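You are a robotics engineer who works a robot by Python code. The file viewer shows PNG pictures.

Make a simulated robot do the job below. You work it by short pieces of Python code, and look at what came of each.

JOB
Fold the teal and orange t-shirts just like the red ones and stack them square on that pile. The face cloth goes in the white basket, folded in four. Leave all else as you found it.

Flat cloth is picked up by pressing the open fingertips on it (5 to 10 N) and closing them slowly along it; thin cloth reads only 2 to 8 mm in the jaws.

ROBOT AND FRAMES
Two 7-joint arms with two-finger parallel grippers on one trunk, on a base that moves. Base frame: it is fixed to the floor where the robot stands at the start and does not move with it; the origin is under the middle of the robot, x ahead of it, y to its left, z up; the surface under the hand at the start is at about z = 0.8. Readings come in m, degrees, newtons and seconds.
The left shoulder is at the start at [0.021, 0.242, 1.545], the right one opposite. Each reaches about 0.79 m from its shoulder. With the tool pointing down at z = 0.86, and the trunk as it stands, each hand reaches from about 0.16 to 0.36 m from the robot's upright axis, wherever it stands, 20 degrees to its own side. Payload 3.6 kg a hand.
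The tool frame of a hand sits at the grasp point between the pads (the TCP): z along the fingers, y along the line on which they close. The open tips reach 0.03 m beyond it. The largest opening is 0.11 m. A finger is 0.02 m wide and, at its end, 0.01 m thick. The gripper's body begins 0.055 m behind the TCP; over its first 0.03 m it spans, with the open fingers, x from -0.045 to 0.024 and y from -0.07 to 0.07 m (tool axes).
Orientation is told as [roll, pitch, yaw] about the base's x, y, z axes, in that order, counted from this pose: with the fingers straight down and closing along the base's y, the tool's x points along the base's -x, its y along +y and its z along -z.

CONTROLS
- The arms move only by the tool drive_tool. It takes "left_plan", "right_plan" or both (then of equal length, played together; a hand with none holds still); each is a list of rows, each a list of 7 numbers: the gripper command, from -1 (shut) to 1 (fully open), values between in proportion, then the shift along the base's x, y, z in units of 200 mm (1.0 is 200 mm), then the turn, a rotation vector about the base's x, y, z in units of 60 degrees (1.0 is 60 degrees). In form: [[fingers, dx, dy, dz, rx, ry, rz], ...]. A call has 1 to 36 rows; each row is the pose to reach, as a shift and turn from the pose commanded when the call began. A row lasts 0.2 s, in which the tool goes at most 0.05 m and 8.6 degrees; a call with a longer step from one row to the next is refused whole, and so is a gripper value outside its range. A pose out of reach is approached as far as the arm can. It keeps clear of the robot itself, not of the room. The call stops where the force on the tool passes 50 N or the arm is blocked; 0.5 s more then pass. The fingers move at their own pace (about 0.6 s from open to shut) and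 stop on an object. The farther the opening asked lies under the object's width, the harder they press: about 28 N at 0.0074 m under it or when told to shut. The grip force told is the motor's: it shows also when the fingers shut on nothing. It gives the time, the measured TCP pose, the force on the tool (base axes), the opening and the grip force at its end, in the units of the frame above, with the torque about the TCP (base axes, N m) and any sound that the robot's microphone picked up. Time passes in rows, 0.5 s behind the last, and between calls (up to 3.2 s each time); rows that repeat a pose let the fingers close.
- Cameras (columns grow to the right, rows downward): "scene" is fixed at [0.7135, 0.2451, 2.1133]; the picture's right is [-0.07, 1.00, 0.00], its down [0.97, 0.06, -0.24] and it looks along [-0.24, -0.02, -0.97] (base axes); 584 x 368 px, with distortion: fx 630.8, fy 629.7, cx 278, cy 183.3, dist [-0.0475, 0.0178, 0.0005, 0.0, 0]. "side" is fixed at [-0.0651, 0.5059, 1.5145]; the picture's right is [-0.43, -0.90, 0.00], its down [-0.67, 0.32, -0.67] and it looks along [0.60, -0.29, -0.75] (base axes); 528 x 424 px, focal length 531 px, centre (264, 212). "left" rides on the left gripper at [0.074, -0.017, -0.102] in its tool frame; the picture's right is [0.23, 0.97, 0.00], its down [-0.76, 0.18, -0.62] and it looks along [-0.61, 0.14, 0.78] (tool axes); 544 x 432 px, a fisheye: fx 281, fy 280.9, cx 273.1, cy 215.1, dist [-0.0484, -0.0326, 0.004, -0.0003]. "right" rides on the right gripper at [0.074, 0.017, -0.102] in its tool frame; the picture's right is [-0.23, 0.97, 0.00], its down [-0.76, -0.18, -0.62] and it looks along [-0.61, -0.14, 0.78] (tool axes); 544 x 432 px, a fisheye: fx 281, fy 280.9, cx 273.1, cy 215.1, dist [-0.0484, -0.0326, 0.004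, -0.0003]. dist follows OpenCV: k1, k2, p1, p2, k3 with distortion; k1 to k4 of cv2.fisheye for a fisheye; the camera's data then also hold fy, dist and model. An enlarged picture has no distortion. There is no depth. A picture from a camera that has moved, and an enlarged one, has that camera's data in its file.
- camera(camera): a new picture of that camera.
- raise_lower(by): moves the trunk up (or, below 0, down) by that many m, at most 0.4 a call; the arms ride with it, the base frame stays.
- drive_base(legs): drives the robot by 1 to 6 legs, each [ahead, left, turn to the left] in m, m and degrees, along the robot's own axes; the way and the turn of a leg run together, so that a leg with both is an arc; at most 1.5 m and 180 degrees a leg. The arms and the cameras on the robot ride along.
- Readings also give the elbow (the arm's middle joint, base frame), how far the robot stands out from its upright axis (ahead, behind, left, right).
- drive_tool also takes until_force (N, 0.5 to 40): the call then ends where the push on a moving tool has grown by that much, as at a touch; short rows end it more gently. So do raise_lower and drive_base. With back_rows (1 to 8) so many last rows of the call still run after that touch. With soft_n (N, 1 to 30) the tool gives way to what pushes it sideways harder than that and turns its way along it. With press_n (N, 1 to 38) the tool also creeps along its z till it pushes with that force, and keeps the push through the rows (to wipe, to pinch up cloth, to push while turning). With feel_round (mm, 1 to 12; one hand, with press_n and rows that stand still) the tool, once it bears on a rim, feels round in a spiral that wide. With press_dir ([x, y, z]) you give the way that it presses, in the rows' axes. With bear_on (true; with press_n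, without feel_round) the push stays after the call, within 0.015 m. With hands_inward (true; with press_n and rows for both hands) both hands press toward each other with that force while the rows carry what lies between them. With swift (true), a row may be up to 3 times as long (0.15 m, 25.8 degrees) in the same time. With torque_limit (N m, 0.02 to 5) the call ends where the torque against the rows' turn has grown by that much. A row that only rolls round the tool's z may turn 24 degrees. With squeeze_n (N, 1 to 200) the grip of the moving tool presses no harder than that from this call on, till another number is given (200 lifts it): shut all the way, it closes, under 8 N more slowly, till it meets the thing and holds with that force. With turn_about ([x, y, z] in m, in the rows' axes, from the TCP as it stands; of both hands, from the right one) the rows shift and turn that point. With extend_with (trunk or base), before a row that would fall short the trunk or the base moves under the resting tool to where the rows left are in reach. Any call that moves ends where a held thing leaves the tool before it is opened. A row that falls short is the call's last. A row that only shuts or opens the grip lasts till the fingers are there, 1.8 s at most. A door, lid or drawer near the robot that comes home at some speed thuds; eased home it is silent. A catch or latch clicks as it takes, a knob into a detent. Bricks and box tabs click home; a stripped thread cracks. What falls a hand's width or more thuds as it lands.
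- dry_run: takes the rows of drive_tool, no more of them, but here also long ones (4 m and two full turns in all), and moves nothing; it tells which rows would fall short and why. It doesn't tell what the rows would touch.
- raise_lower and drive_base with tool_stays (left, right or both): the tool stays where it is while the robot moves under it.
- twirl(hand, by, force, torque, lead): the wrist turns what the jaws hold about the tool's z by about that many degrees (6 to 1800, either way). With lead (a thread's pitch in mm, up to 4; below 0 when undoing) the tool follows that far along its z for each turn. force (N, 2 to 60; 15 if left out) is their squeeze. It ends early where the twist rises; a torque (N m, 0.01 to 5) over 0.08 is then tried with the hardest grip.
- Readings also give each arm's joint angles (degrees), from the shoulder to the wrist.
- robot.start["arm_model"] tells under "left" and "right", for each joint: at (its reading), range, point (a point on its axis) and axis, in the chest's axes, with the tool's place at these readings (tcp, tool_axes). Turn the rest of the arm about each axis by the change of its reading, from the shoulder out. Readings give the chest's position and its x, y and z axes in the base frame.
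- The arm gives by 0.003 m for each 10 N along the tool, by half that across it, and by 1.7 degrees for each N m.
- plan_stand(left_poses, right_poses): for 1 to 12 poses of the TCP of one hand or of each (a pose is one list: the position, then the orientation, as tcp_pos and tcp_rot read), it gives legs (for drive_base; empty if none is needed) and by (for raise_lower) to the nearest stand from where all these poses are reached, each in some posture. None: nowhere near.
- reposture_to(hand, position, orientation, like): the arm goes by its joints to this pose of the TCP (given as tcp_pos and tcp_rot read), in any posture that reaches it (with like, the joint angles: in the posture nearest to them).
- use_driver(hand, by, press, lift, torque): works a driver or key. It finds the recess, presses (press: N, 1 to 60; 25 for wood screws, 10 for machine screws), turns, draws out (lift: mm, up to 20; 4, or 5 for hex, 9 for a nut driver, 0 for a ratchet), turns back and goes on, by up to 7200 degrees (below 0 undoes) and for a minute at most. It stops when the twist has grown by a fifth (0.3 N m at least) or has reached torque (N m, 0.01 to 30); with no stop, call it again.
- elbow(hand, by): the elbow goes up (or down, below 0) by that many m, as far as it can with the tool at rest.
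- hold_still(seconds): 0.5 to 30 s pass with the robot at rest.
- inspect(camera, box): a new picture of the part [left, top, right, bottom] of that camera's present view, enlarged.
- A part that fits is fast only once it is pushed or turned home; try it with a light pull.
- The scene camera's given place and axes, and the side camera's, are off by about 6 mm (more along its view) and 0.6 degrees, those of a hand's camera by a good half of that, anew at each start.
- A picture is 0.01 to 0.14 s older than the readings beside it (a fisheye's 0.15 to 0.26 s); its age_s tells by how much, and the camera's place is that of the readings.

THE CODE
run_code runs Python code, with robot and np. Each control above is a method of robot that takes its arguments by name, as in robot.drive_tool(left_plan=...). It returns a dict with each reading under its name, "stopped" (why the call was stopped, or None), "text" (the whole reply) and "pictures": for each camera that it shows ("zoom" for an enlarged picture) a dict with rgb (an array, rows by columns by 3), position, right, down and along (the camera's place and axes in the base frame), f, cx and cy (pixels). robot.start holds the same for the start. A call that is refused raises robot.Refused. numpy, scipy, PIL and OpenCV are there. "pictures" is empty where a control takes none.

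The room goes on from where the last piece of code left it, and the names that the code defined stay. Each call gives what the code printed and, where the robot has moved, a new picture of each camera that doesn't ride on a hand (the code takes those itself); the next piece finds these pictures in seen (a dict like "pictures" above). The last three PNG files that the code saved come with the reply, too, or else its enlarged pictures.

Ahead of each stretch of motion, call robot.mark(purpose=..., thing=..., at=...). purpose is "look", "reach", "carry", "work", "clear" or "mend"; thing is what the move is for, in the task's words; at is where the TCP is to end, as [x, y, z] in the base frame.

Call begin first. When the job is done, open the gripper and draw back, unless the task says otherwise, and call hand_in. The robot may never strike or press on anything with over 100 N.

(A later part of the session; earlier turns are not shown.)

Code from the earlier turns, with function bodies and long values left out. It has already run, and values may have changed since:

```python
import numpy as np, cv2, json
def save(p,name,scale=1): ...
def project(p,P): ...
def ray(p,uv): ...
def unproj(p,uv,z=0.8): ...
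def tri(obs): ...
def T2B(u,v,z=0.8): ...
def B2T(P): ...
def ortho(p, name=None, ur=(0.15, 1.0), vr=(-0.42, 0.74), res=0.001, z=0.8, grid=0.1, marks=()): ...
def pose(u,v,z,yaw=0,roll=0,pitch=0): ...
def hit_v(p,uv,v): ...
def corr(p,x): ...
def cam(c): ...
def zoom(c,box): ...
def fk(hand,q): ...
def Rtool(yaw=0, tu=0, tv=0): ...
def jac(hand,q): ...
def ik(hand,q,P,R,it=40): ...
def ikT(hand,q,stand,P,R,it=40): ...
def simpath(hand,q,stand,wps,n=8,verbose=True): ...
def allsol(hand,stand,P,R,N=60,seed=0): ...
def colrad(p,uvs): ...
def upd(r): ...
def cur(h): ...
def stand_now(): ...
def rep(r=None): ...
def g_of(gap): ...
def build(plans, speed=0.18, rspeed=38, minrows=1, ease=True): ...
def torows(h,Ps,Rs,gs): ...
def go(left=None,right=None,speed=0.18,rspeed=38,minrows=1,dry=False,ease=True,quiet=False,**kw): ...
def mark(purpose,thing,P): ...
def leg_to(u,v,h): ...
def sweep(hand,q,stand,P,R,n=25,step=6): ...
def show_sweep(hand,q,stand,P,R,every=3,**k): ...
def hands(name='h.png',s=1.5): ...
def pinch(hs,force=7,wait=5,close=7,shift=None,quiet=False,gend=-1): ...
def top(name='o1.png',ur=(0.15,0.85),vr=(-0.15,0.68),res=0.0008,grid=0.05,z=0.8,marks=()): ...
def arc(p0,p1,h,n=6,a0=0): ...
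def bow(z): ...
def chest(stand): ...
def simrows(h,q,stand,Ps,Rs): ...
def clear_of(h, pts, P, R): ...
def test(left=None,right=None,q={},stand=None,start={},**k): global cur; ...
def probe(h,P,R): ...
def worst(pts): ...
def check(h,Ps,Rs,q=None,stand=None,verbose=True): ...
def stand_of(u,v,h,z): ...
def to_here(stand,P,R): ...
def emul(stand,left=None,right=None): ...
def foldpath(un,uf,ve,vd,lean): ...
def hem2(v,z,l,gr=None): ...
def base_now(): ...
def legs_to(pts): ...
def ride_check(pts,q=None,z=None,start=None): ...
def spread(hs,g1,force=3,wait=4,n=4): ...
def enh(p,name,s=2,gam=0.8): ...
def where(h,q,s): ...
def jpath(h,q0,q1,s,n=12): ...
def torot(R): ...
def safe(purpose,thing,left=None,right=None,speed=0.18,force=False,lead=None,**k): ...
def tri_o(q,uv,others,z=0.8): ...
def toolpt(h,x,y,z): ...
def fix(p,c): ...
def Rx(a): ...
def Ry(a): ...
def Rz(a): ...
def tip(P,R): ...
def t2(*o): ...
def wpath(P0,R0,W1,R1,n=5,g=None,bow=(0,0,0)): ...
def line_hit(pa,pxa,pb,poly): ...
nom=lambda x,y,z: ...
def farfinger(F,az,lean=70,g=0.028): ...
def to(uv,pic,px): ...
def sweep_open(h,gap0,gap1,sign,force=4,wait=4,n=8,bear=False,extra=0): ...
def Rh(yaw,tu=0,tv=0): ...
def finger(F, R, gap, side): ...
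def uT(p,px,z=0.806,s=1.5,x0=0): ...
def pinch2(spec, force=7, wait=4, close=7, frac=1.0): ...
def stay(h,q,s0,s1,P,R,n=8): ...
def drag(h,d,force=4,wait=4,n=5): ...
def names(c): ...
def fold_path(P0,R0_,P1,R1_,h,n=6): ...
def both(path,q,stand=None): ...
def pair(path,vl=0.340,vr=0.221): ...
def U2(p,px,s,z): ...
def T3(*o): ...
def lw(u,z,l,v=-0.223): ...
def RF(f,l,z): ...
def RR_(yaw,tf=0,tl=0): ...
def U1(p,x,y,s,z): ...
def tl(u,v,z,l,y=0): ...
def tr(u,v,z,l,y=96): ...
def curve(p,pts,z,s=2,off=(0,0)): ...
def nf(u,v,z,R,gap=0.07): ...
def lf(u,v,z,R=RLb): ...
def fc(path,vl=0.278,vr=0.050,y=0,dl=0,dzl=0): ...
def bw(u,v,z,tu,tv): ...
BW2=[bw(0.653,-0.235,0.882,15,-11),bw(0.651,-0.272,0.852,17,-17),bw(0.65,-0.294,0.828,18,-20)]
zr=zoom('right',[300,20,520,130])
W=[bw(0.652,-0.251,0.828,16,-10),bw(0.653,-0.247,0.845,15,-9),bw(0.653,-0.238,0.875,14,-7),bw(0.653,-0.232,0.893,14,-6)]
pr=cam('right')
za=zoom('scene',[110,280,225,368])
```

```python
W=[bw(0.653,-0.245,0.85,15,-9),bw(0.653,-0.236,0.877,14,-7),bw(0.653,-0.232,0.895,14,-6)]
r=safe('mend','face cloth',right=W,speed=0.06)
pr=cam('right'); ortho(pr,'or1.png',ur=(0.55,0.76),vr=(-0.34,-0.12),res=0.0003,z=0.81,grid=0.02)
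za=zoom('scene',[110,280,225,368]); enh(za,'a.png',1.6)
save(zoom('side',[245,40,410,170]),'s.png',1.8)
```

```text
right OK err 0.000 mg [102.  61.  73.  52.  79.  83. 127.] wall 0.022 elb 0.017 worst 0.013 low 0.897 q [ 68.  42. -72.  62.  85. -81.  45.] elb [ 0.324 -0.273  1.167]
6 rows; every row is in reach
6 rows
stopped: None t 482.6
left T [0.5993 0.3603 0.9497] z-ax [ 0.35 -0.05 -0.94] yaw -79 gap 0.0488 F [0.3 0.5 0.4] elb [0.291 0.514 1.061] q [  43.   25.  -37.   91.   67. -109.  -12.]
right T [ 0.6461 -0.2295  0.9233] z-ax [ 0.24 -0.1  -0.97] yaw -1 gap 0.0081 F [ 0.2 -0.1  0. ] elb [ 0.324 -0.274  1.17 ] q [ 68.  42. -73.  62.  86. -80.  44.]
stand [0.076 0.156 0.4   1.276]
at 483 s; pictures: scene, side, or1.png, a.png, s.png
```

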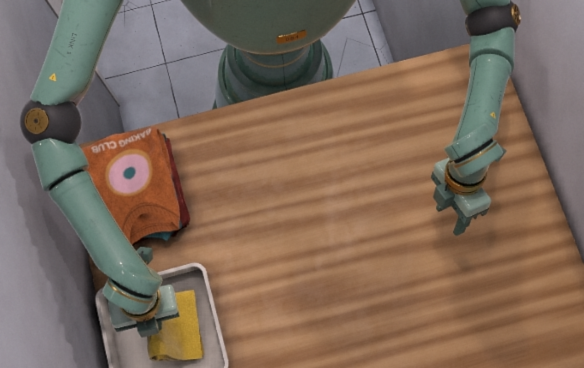

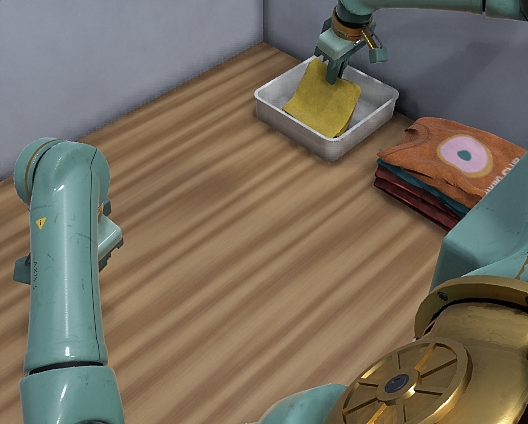

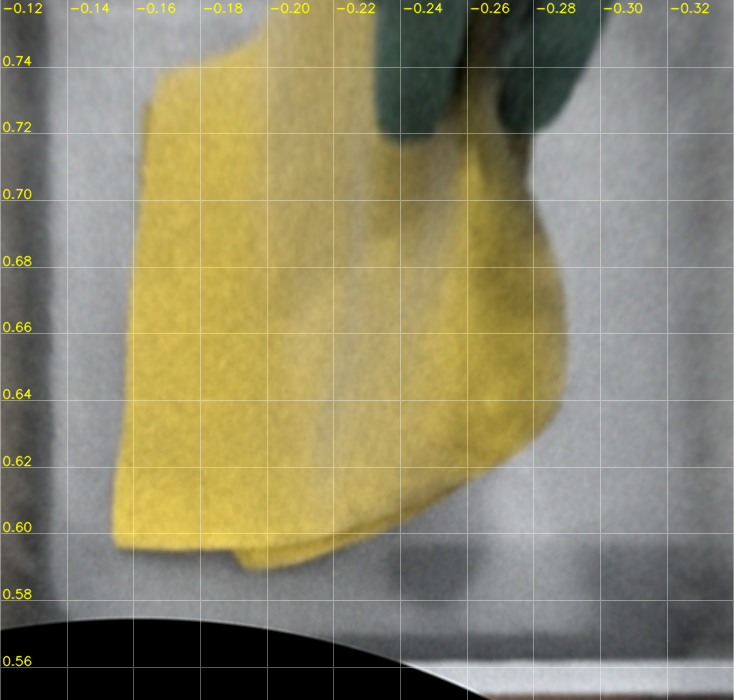

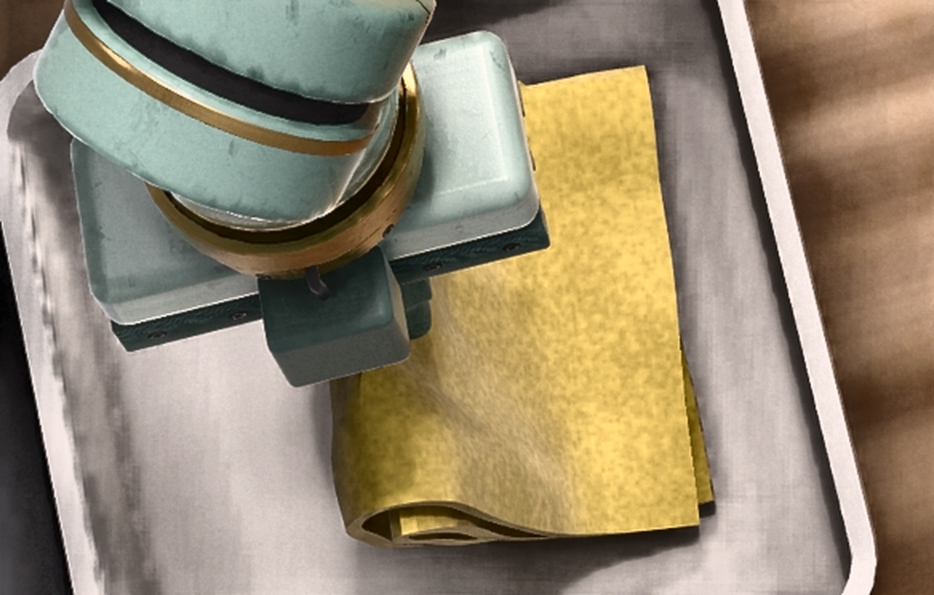

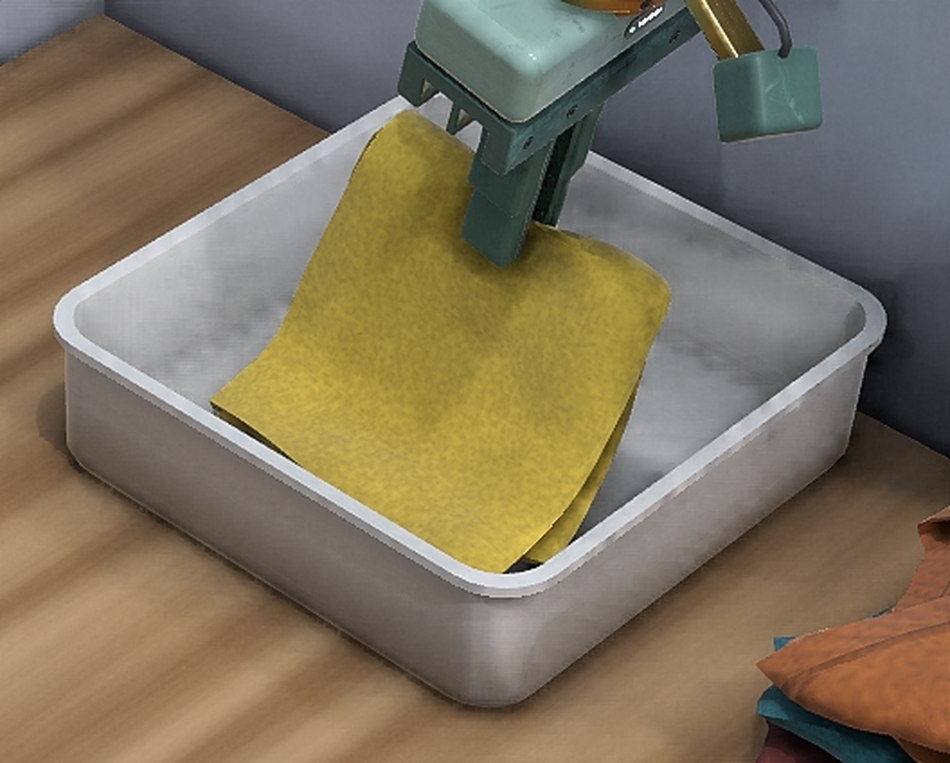

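```python
W=[bw(0.653,-0.252,0.872,15,-9),bw(0.652,-0.27,0.845,16,-13),bw(0.652,-0.275,0.827,16,-13),bw(0.652,-0.245,0.826,16,-8),bw(0.652,-0.218,0.826,15,-3)]
r=safe('mend','face cloth',right=W,speed=[0.07,0.07,0.05,0.05,0.035])
pr=cam('right'); ortho(pr,'or1.png',ur=(0.55,0.76),vr=(-0.32,-0.10),res=0.0003,z=0.81,grid=0.02)
za=zoom('scene',[120,270,240,368]); enh(za,'a.png',1.6)
save(zoom('side',[245,40,410,170]),'s.png',1.8)
```

```text
right OK err 0.000 mg [102.  60.  71.  48.  79.  85. 128.] wall 0.022 elb 0.017 worst 0.014 low 0.886 q [ 62.  37. -73.  52.  82. -68.  37.] elb [ 0.327 -0.25   1.138]
13 rows; every row is in reach
13 rows
stopped: None t 485.8
left T [0.5991 0.3601 0.9499] z-ax [ 0.35 -0.05 -0.94] yaw -79 gap 0.0488 F [0.2 0.5 0.5] elb [0.291 0.514 1.061] q [  43.   25.  -37.   91.   67. -109.  -12.]
right T [ 0.6441 -0.2164  0.8555] z-ax [ 0.26 -0.06 -0.96] yaw -0 gap 0.0081 F [-0.  -0.7  1.2] elb [ 0.327 -0.251  1.141] q [ 63.  37. -75.  53.  82. -68.  38.]
stand [0.076 0.156 0.4   1.276]
at 486 s; pictures: scene, side, or1.png, a.png, s.png
```

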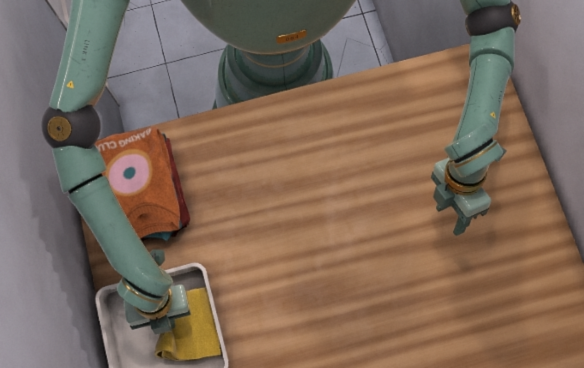

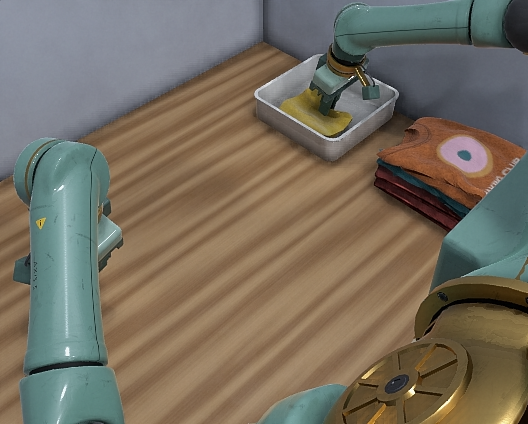

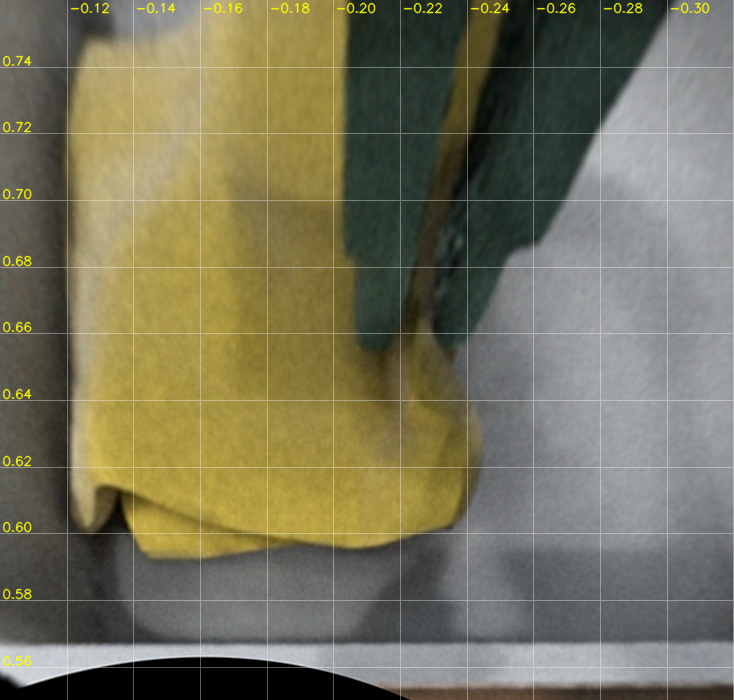

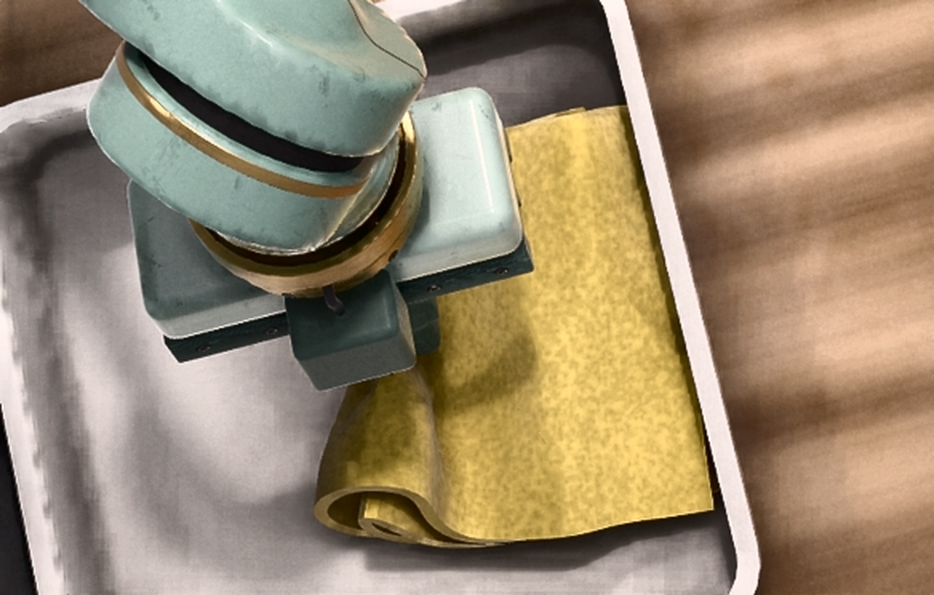

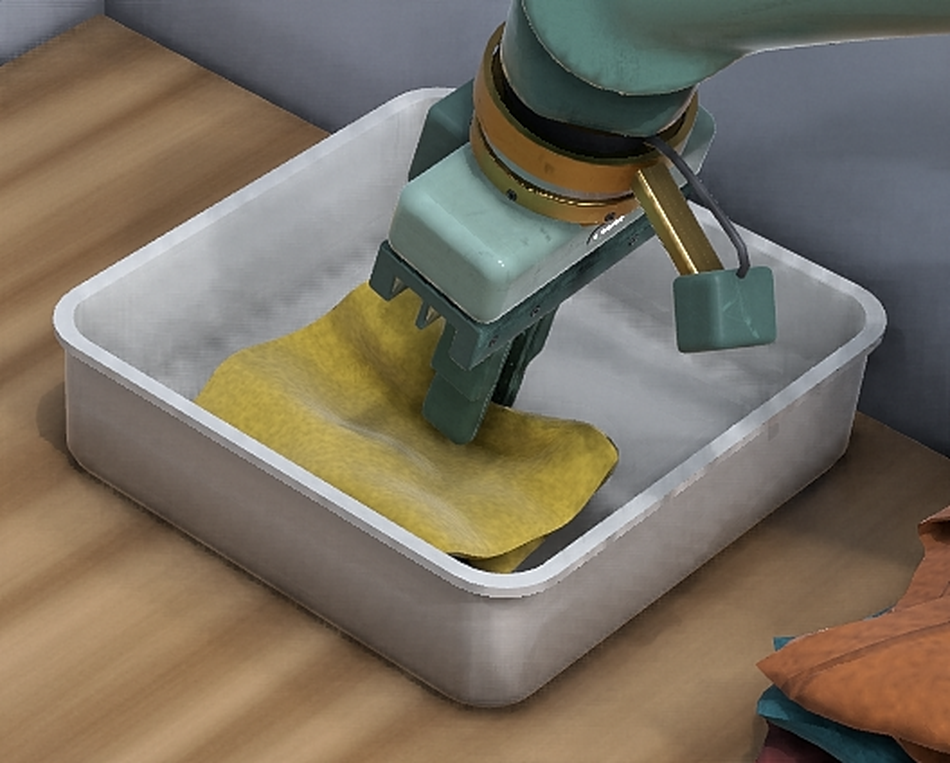

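```python
W=[(bw(0.652,-0.223,0.828,15,-3)[0],None,g_of(0.02)),(bw(0.652,-0.238,0.834,15,-4)[0],bw(0,0,0,15,-4)[1],g_of(0.052)),(bw(0.652,-0.236,0.875,15,-6)[0],bw(0,0,0,15,-6)[1],g_of(0.06)),(bw(0.648,-0.21,0.92,15,-7)[0],bw(0,0,0,15,-7)[1],None)]
r=safe('clear','face cloth',right=W,speed=[0.03,0.04,0.09,0.1])
pr=cam('right'); ortho(pr,'or1.png',ur=(0.55,0.76),vr=(-0.32,-0.10),res=0.0003,z=0.812,grid=0.02)
za=zoom('scene',[120,270,240,368]); enh(za,'a.png',1.6)
save(zoom('side',[245,40,410,170]),'s.png',1.8)
```

```text
right OK err 0.000 mg [ 99.  60.  71.  50.  78.  79. 119.] wall 0.014 elb 0.009 worst 0.006 low 0.899 q [ 71.  44. -76.  70.  86. -85.  53.] elb [ 0.323 -0.281  1.181]
8 rows; every row is in reach
8 rows
stopped: None t 488.8
left T [0.5992 0.3602 0.9498] z-ax [ 0.35 -0.05 -0.94] yaw -79 gap 0.0488 F [0.4 0.5 0.6] elb [0.291 0.514 1.061] q [  43.   25.  -37.   91.   67. -109.  -12.]
right T [ 0.641  -0.2057  0.9486] z-ax [ 0.26 -0.11 -0.96] yaw -1 gap 0.06 F [0.3 0.1 0.1] elb [ 0.322 -0.281  1.179] q [ 70.  44. -74.  70.  86. -85.  52.]
stand [0.076 0.156 0.4   1.276]
at 489 s; pictures: scene, side, or1.png, a.png, s.png
```

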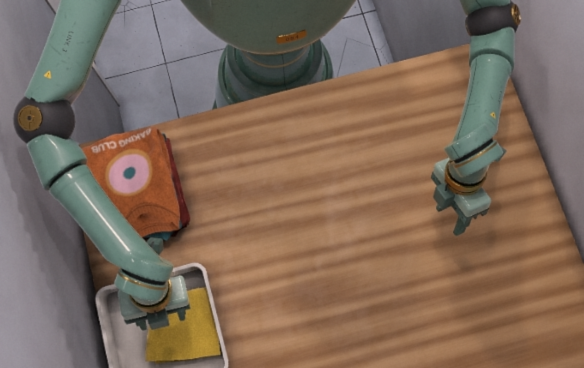

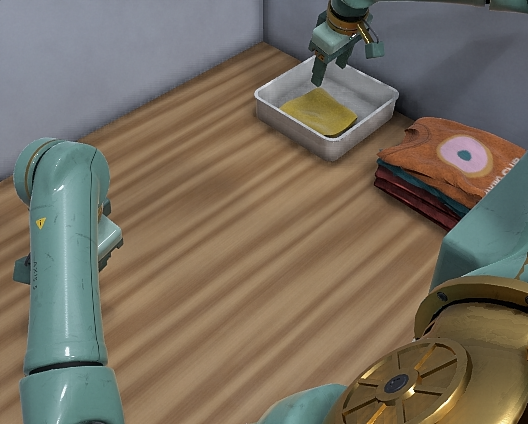

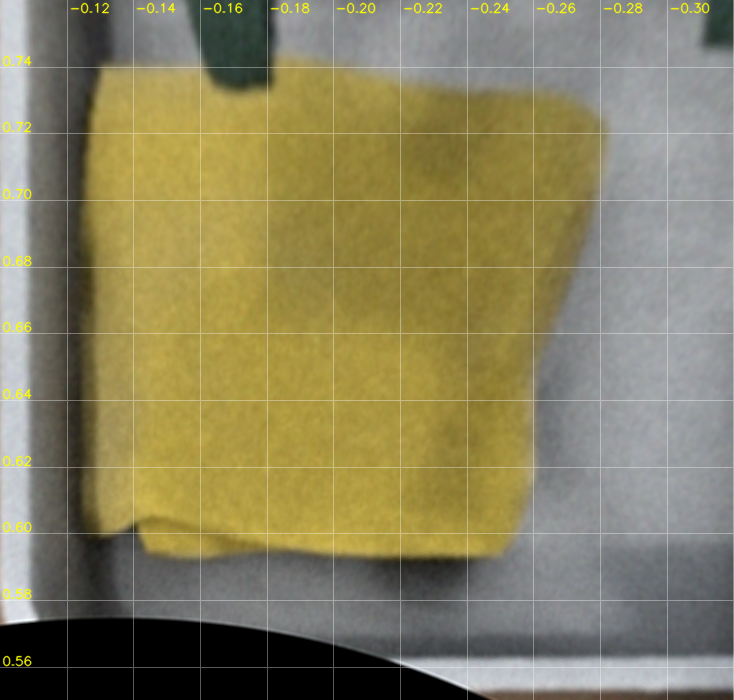

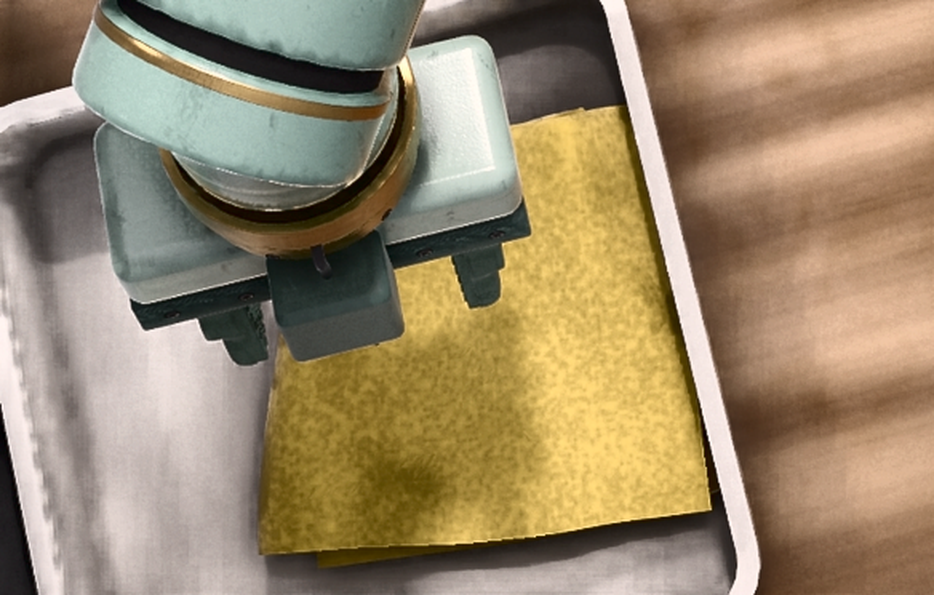

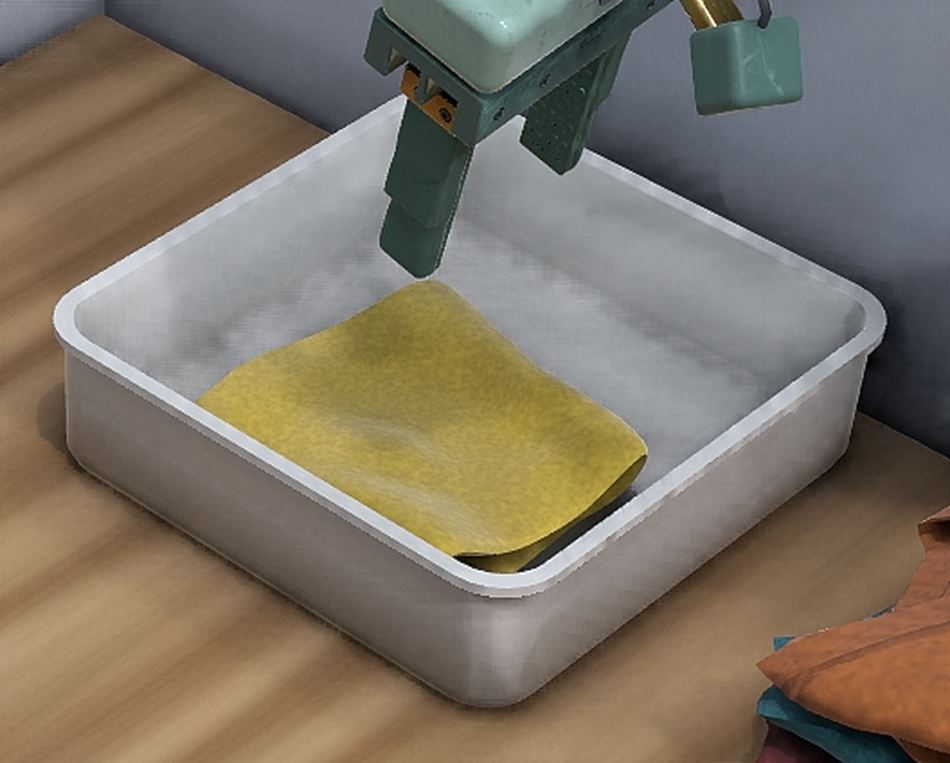

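```python
pr=cam('right'); save(pr,'r0.png',1.7)
c=project(pr,np.array([T2B(0.56,-0.11,0.82),T2B(0.75,-0.11,0.82),T2B(0.56,-0.29,0.82),T2B(0.75,-0.29,0.82)]));print(c.round(0))
zr=zoom('right',[max(0,c[:,0].min()-5),max(0,c[:,1].min()-10),c[:,0].max()+5,c[:,1].max()+5]); enh(zr,'r.png',2)
zd=zoom('side',[285,105,365,150]); enh(zd,'s.png',2)
```

```text
[[388. -13.]
 [392. 167.]
 [150.  32.]
 [227. 186.]]
at 489 s; pictures: r0.png, r.png, s.png
```

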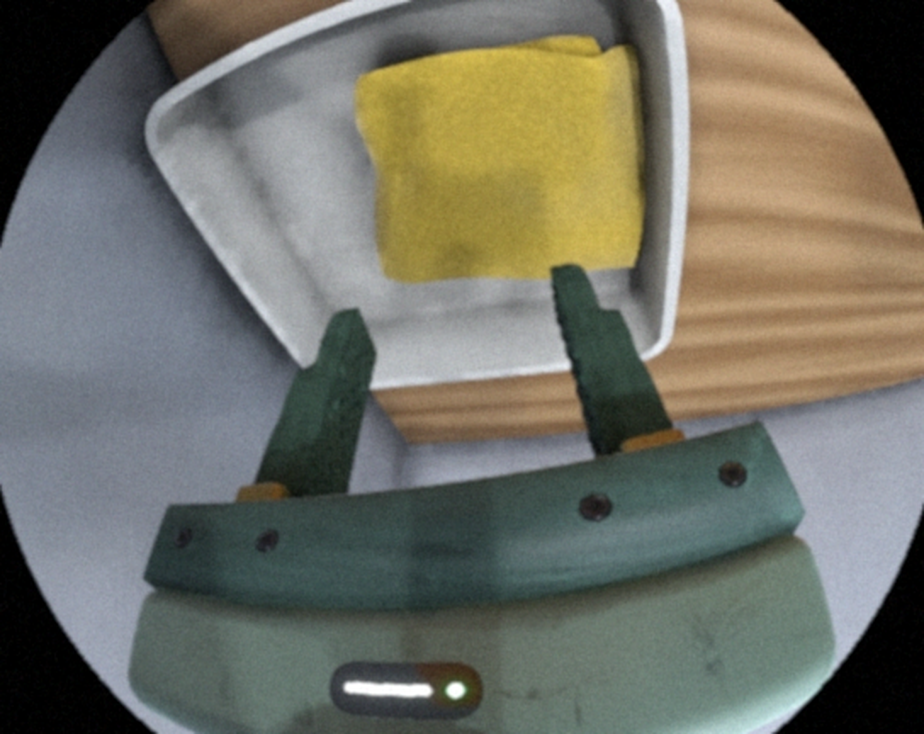

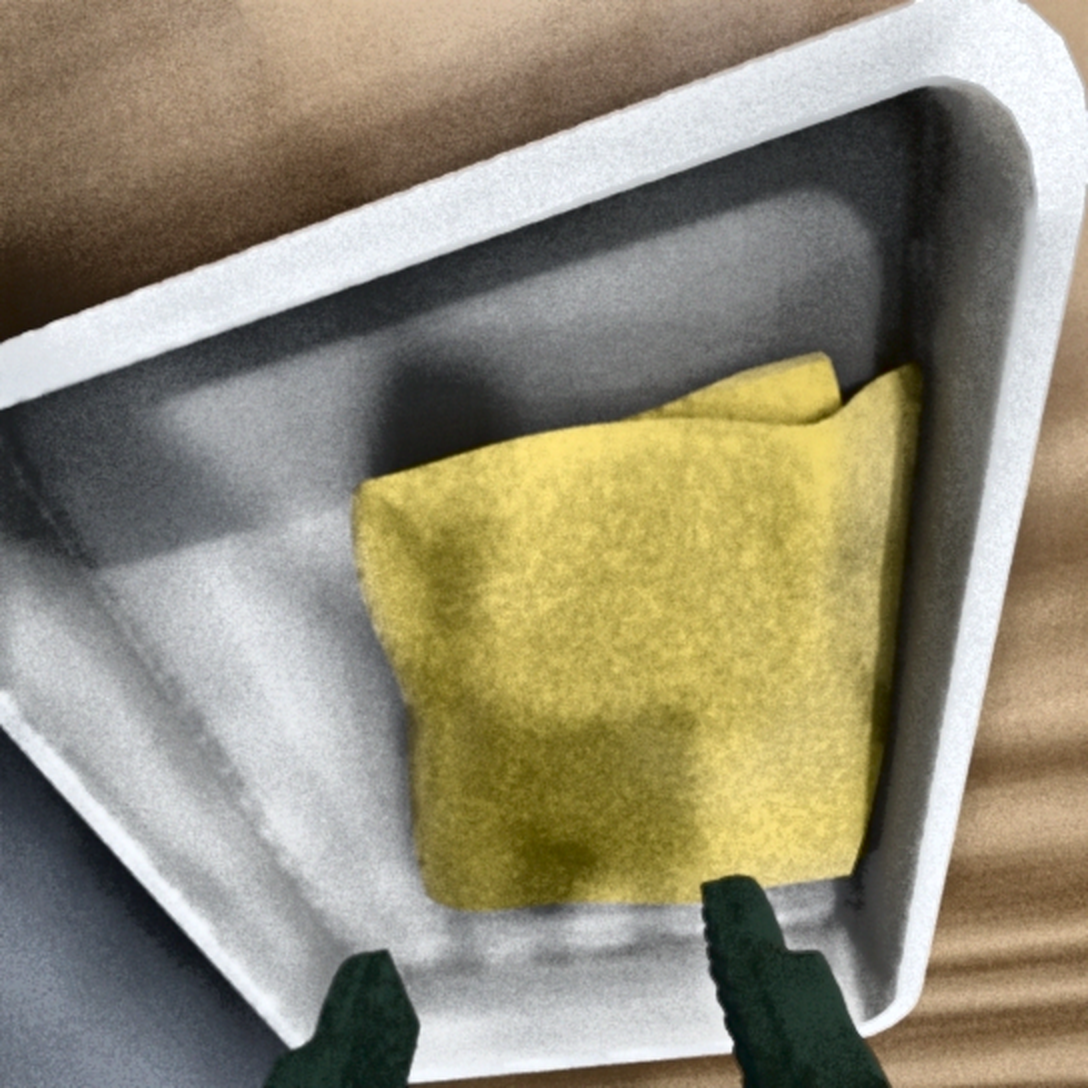

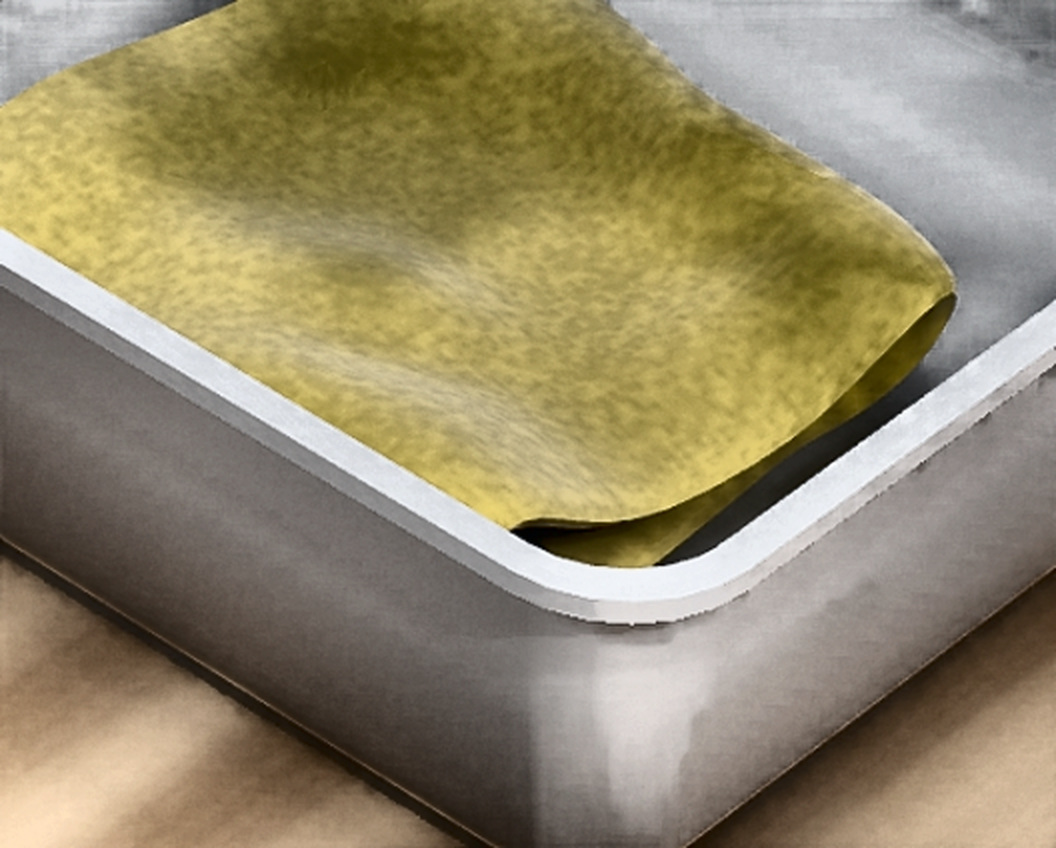

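```python
r1=robot.camera(camera='scene'); r2=robot.camera(camera='side'); r3=robot.camera(camera='right')
from PIL import Image
for n,r in (('scene',r1),('side',r2),('right',r3)):
    Image.fromarray(r['pictures'][n]['rgb']).resize((r['pictures'][n]['rgb'].shape[1]*2,r['pictures'][n]['rgb'].shape[0]*2),Image.LANCZOS).save(f'/tmp/z_{n}.png')
```

```text
at 489 s; pictures: z_scene.png, z_side.png, z_right.png
```

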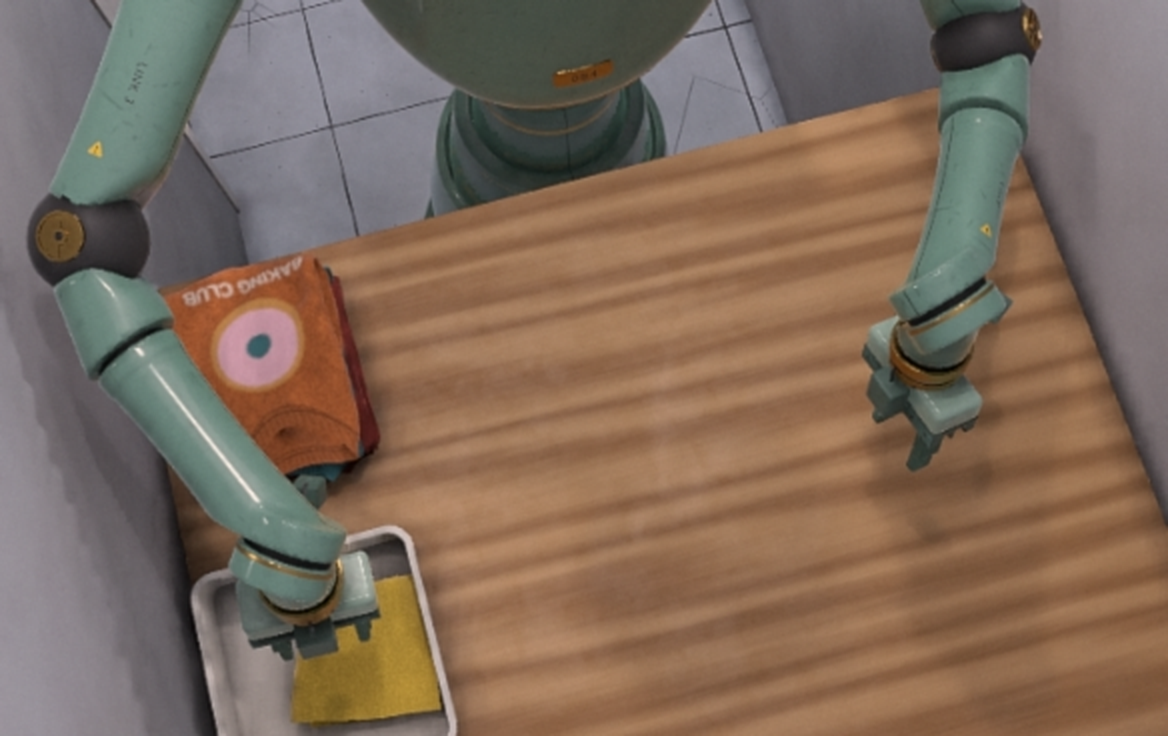

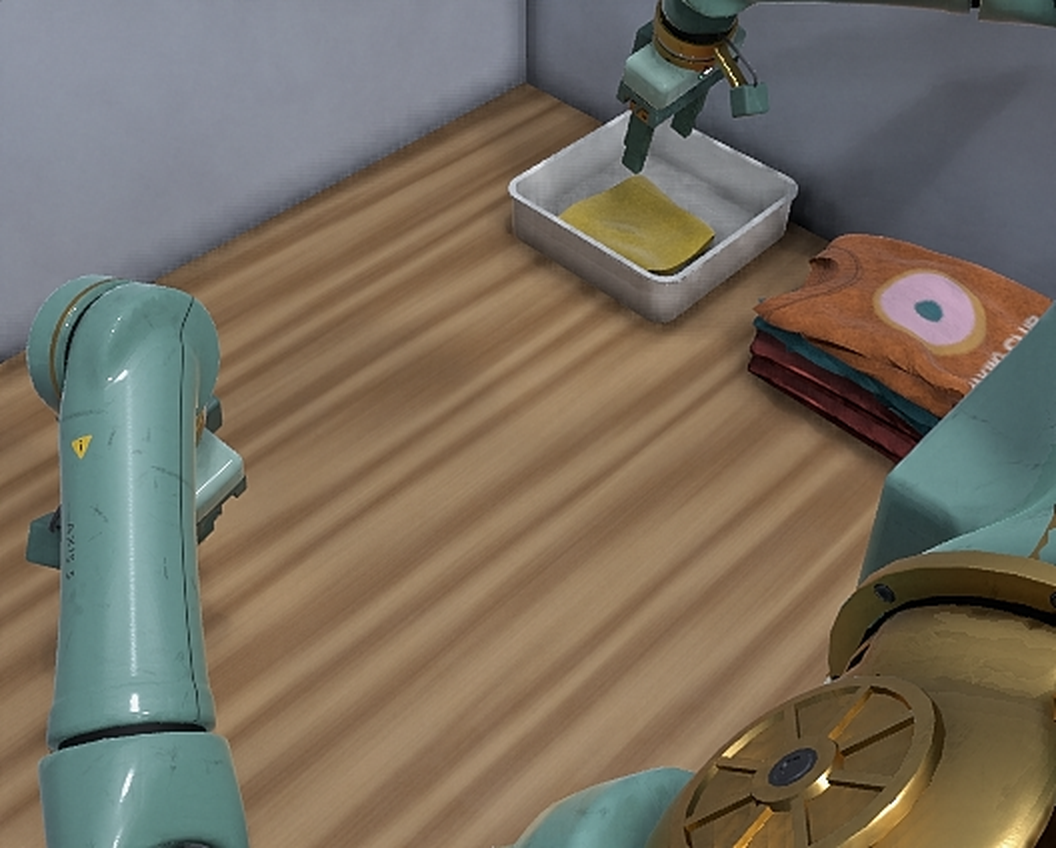

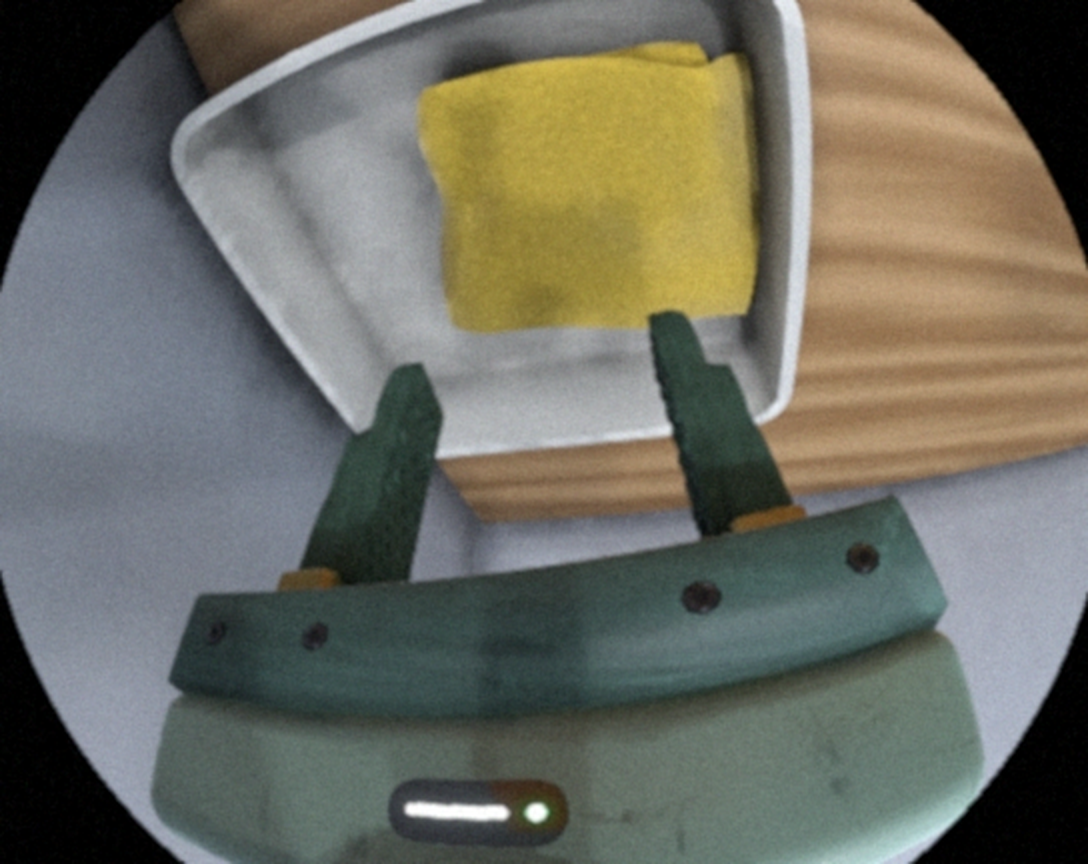

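```python
a=zoom('side',(250,50,400,170)); b=zoom('right',(195,0,405,180)); c=zoom('scene',(130,265,240,368))
for n,p in (('a',a),('b',b),('c',c)):
    im=Image.fromarray(p['rgb']); im.resize((im.width*2,im.height*2),Image.LANCZOS).save(f'/tmp/zz_{n}.png')
```

```text
at 489 s; pictures: zz_a.png, zz_b.png, zz_c.png
```

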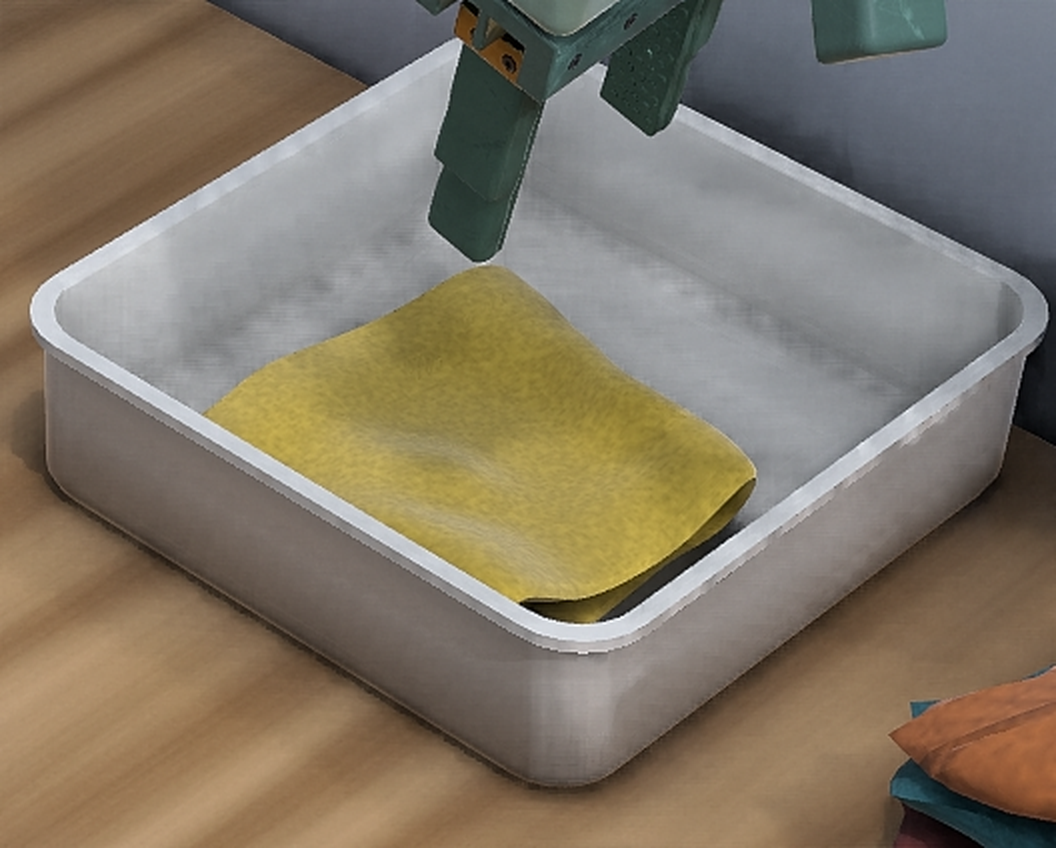

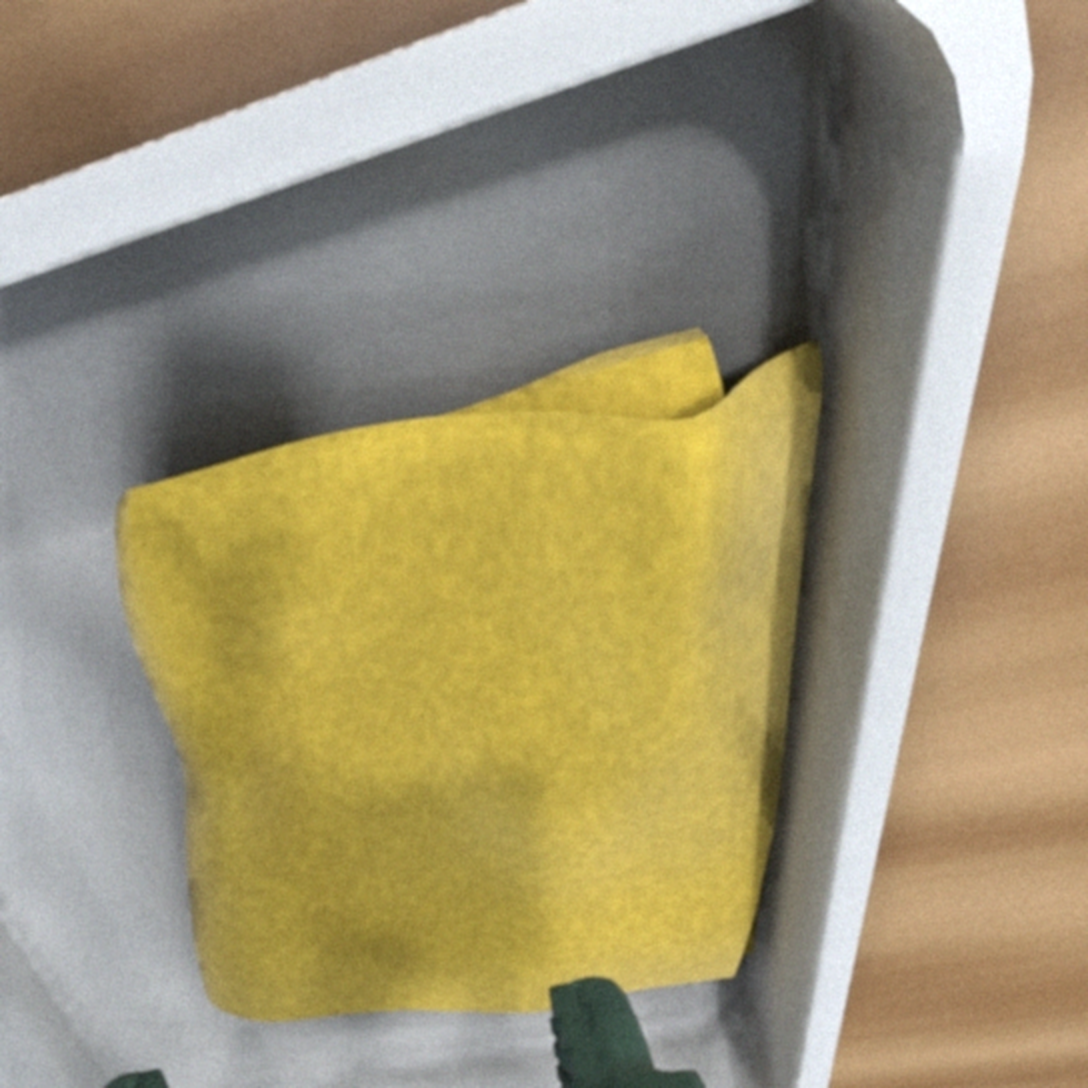

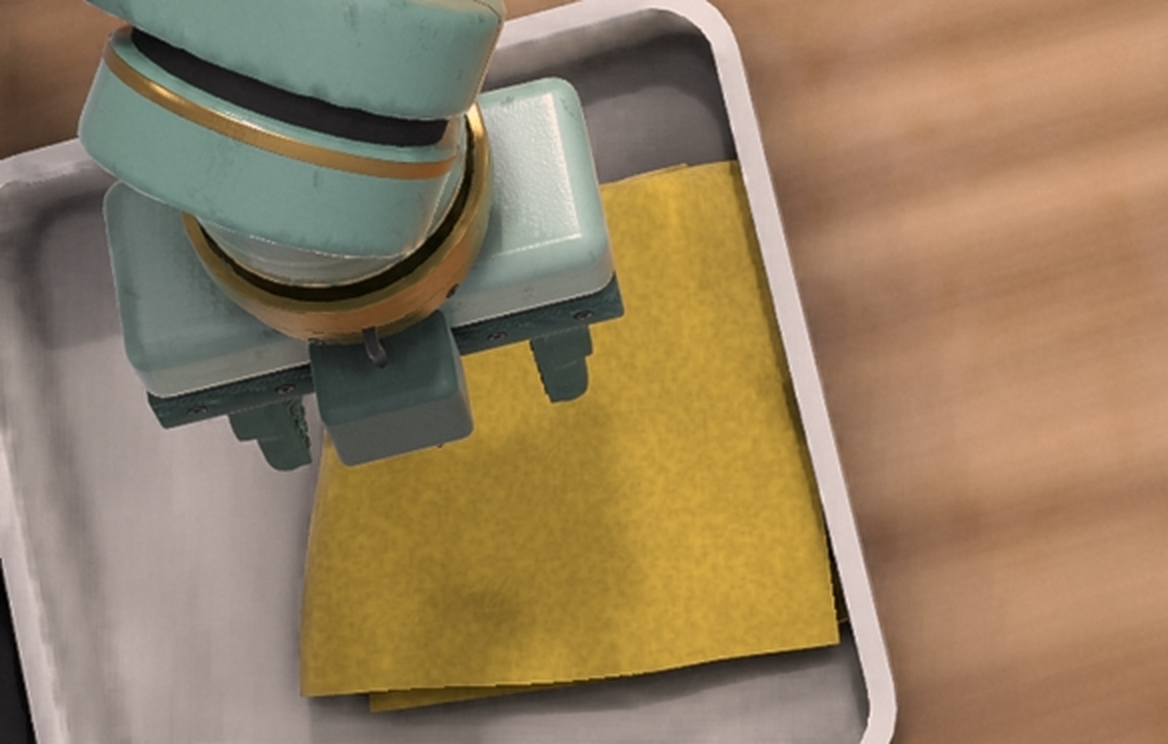

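```python
def bwg(u,v,z,tu,tv,g): return (*tip((u,v,z),Rtool(0,tu,tv)),g)
W=[bwg(0.635,-0.165,0.885,15,-2,-0.9),bwg(0.63,-0.153,0.848,15,0,-0.95)]
print(test(right=W)[0])
r=safe('reach','face cloth',right=W,speed=0.10)
rep(r) if r else None
p=cam('right');a=zoom('side',(250,50,400,170))
for n,p in (('a',a),('b',p)):
    im=Image.fromarray(p['rgb']); im.resize((im.width*2,im.height*2),Image.LANCZOS).save(f'/tmp/zz_{n}.png')
```

```text
right OK err 0.000 mg [102.  63.  72.  68.  79.  81. 117.] wall 0.018 elb 0.013 worst 0.010 low 0.924 q [ 62.  40. -75.  70.  81. -74.  53.] elb [ 0.319 -0.264  1.142]
True
right OK err 0.000 mg [101.  63.  72.  68.  78.  79. 117.] wall 0.015 elb 0.010 worst 0.008 low 0.924 q [ 62.  40. -75.  70.  81. -74.  53.] elb [ 0.319 -0.264  1.142]
5 rows; every row is in reach
5 rows
stopped: None t 490.2
left T [0.5992 0.3601 0.9499] z-ax [ 0.35 -0.05 -0.94] yaw -79 gap 0.0488 F [0.5 0.6 0.6] elb [0.291 0.514 1.061] q [  43.   25.  -37.   91.   67. -109.  -12.]
right T [ 0.6219 -0.153   0.8764] z-ax [ 0.26 -0.   -0.97] yaw 0 gap 0.0044 F [ 0.   0.3 -0.2] elb [ 0.318 -0.264  1.141] q [ 62.  40. -74.  70.  81. -74.  53.]
stand [0.076 0.156 0.4   1.276]
stopped: None t 490.2
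left T [0.5992 0.3601 0.9499] z-ax [ 0.35 -0.05 -0.94] yaw -79 gap 0.0488 F [0.5 0.6 0.6] elb [0.291 0.514 1.061] q [  43.   25.  -37.   91.   67. -109.  -12.]
right T [ 0.6219 -0.153   0.8764] z-ax [ 0.26 -0.   -0.97] yaw 0 gap 0.0044 F [ 0.   0.3 -0.2] elb [ 0.318 -0.264  1.141] q [ 62.  40. -74.  70.  81. -74.  53.]
stand [0.076 0.156 0.4   1.276]
at 490 s; pictures: scene, side, zz_a.png, zz_b.png
```

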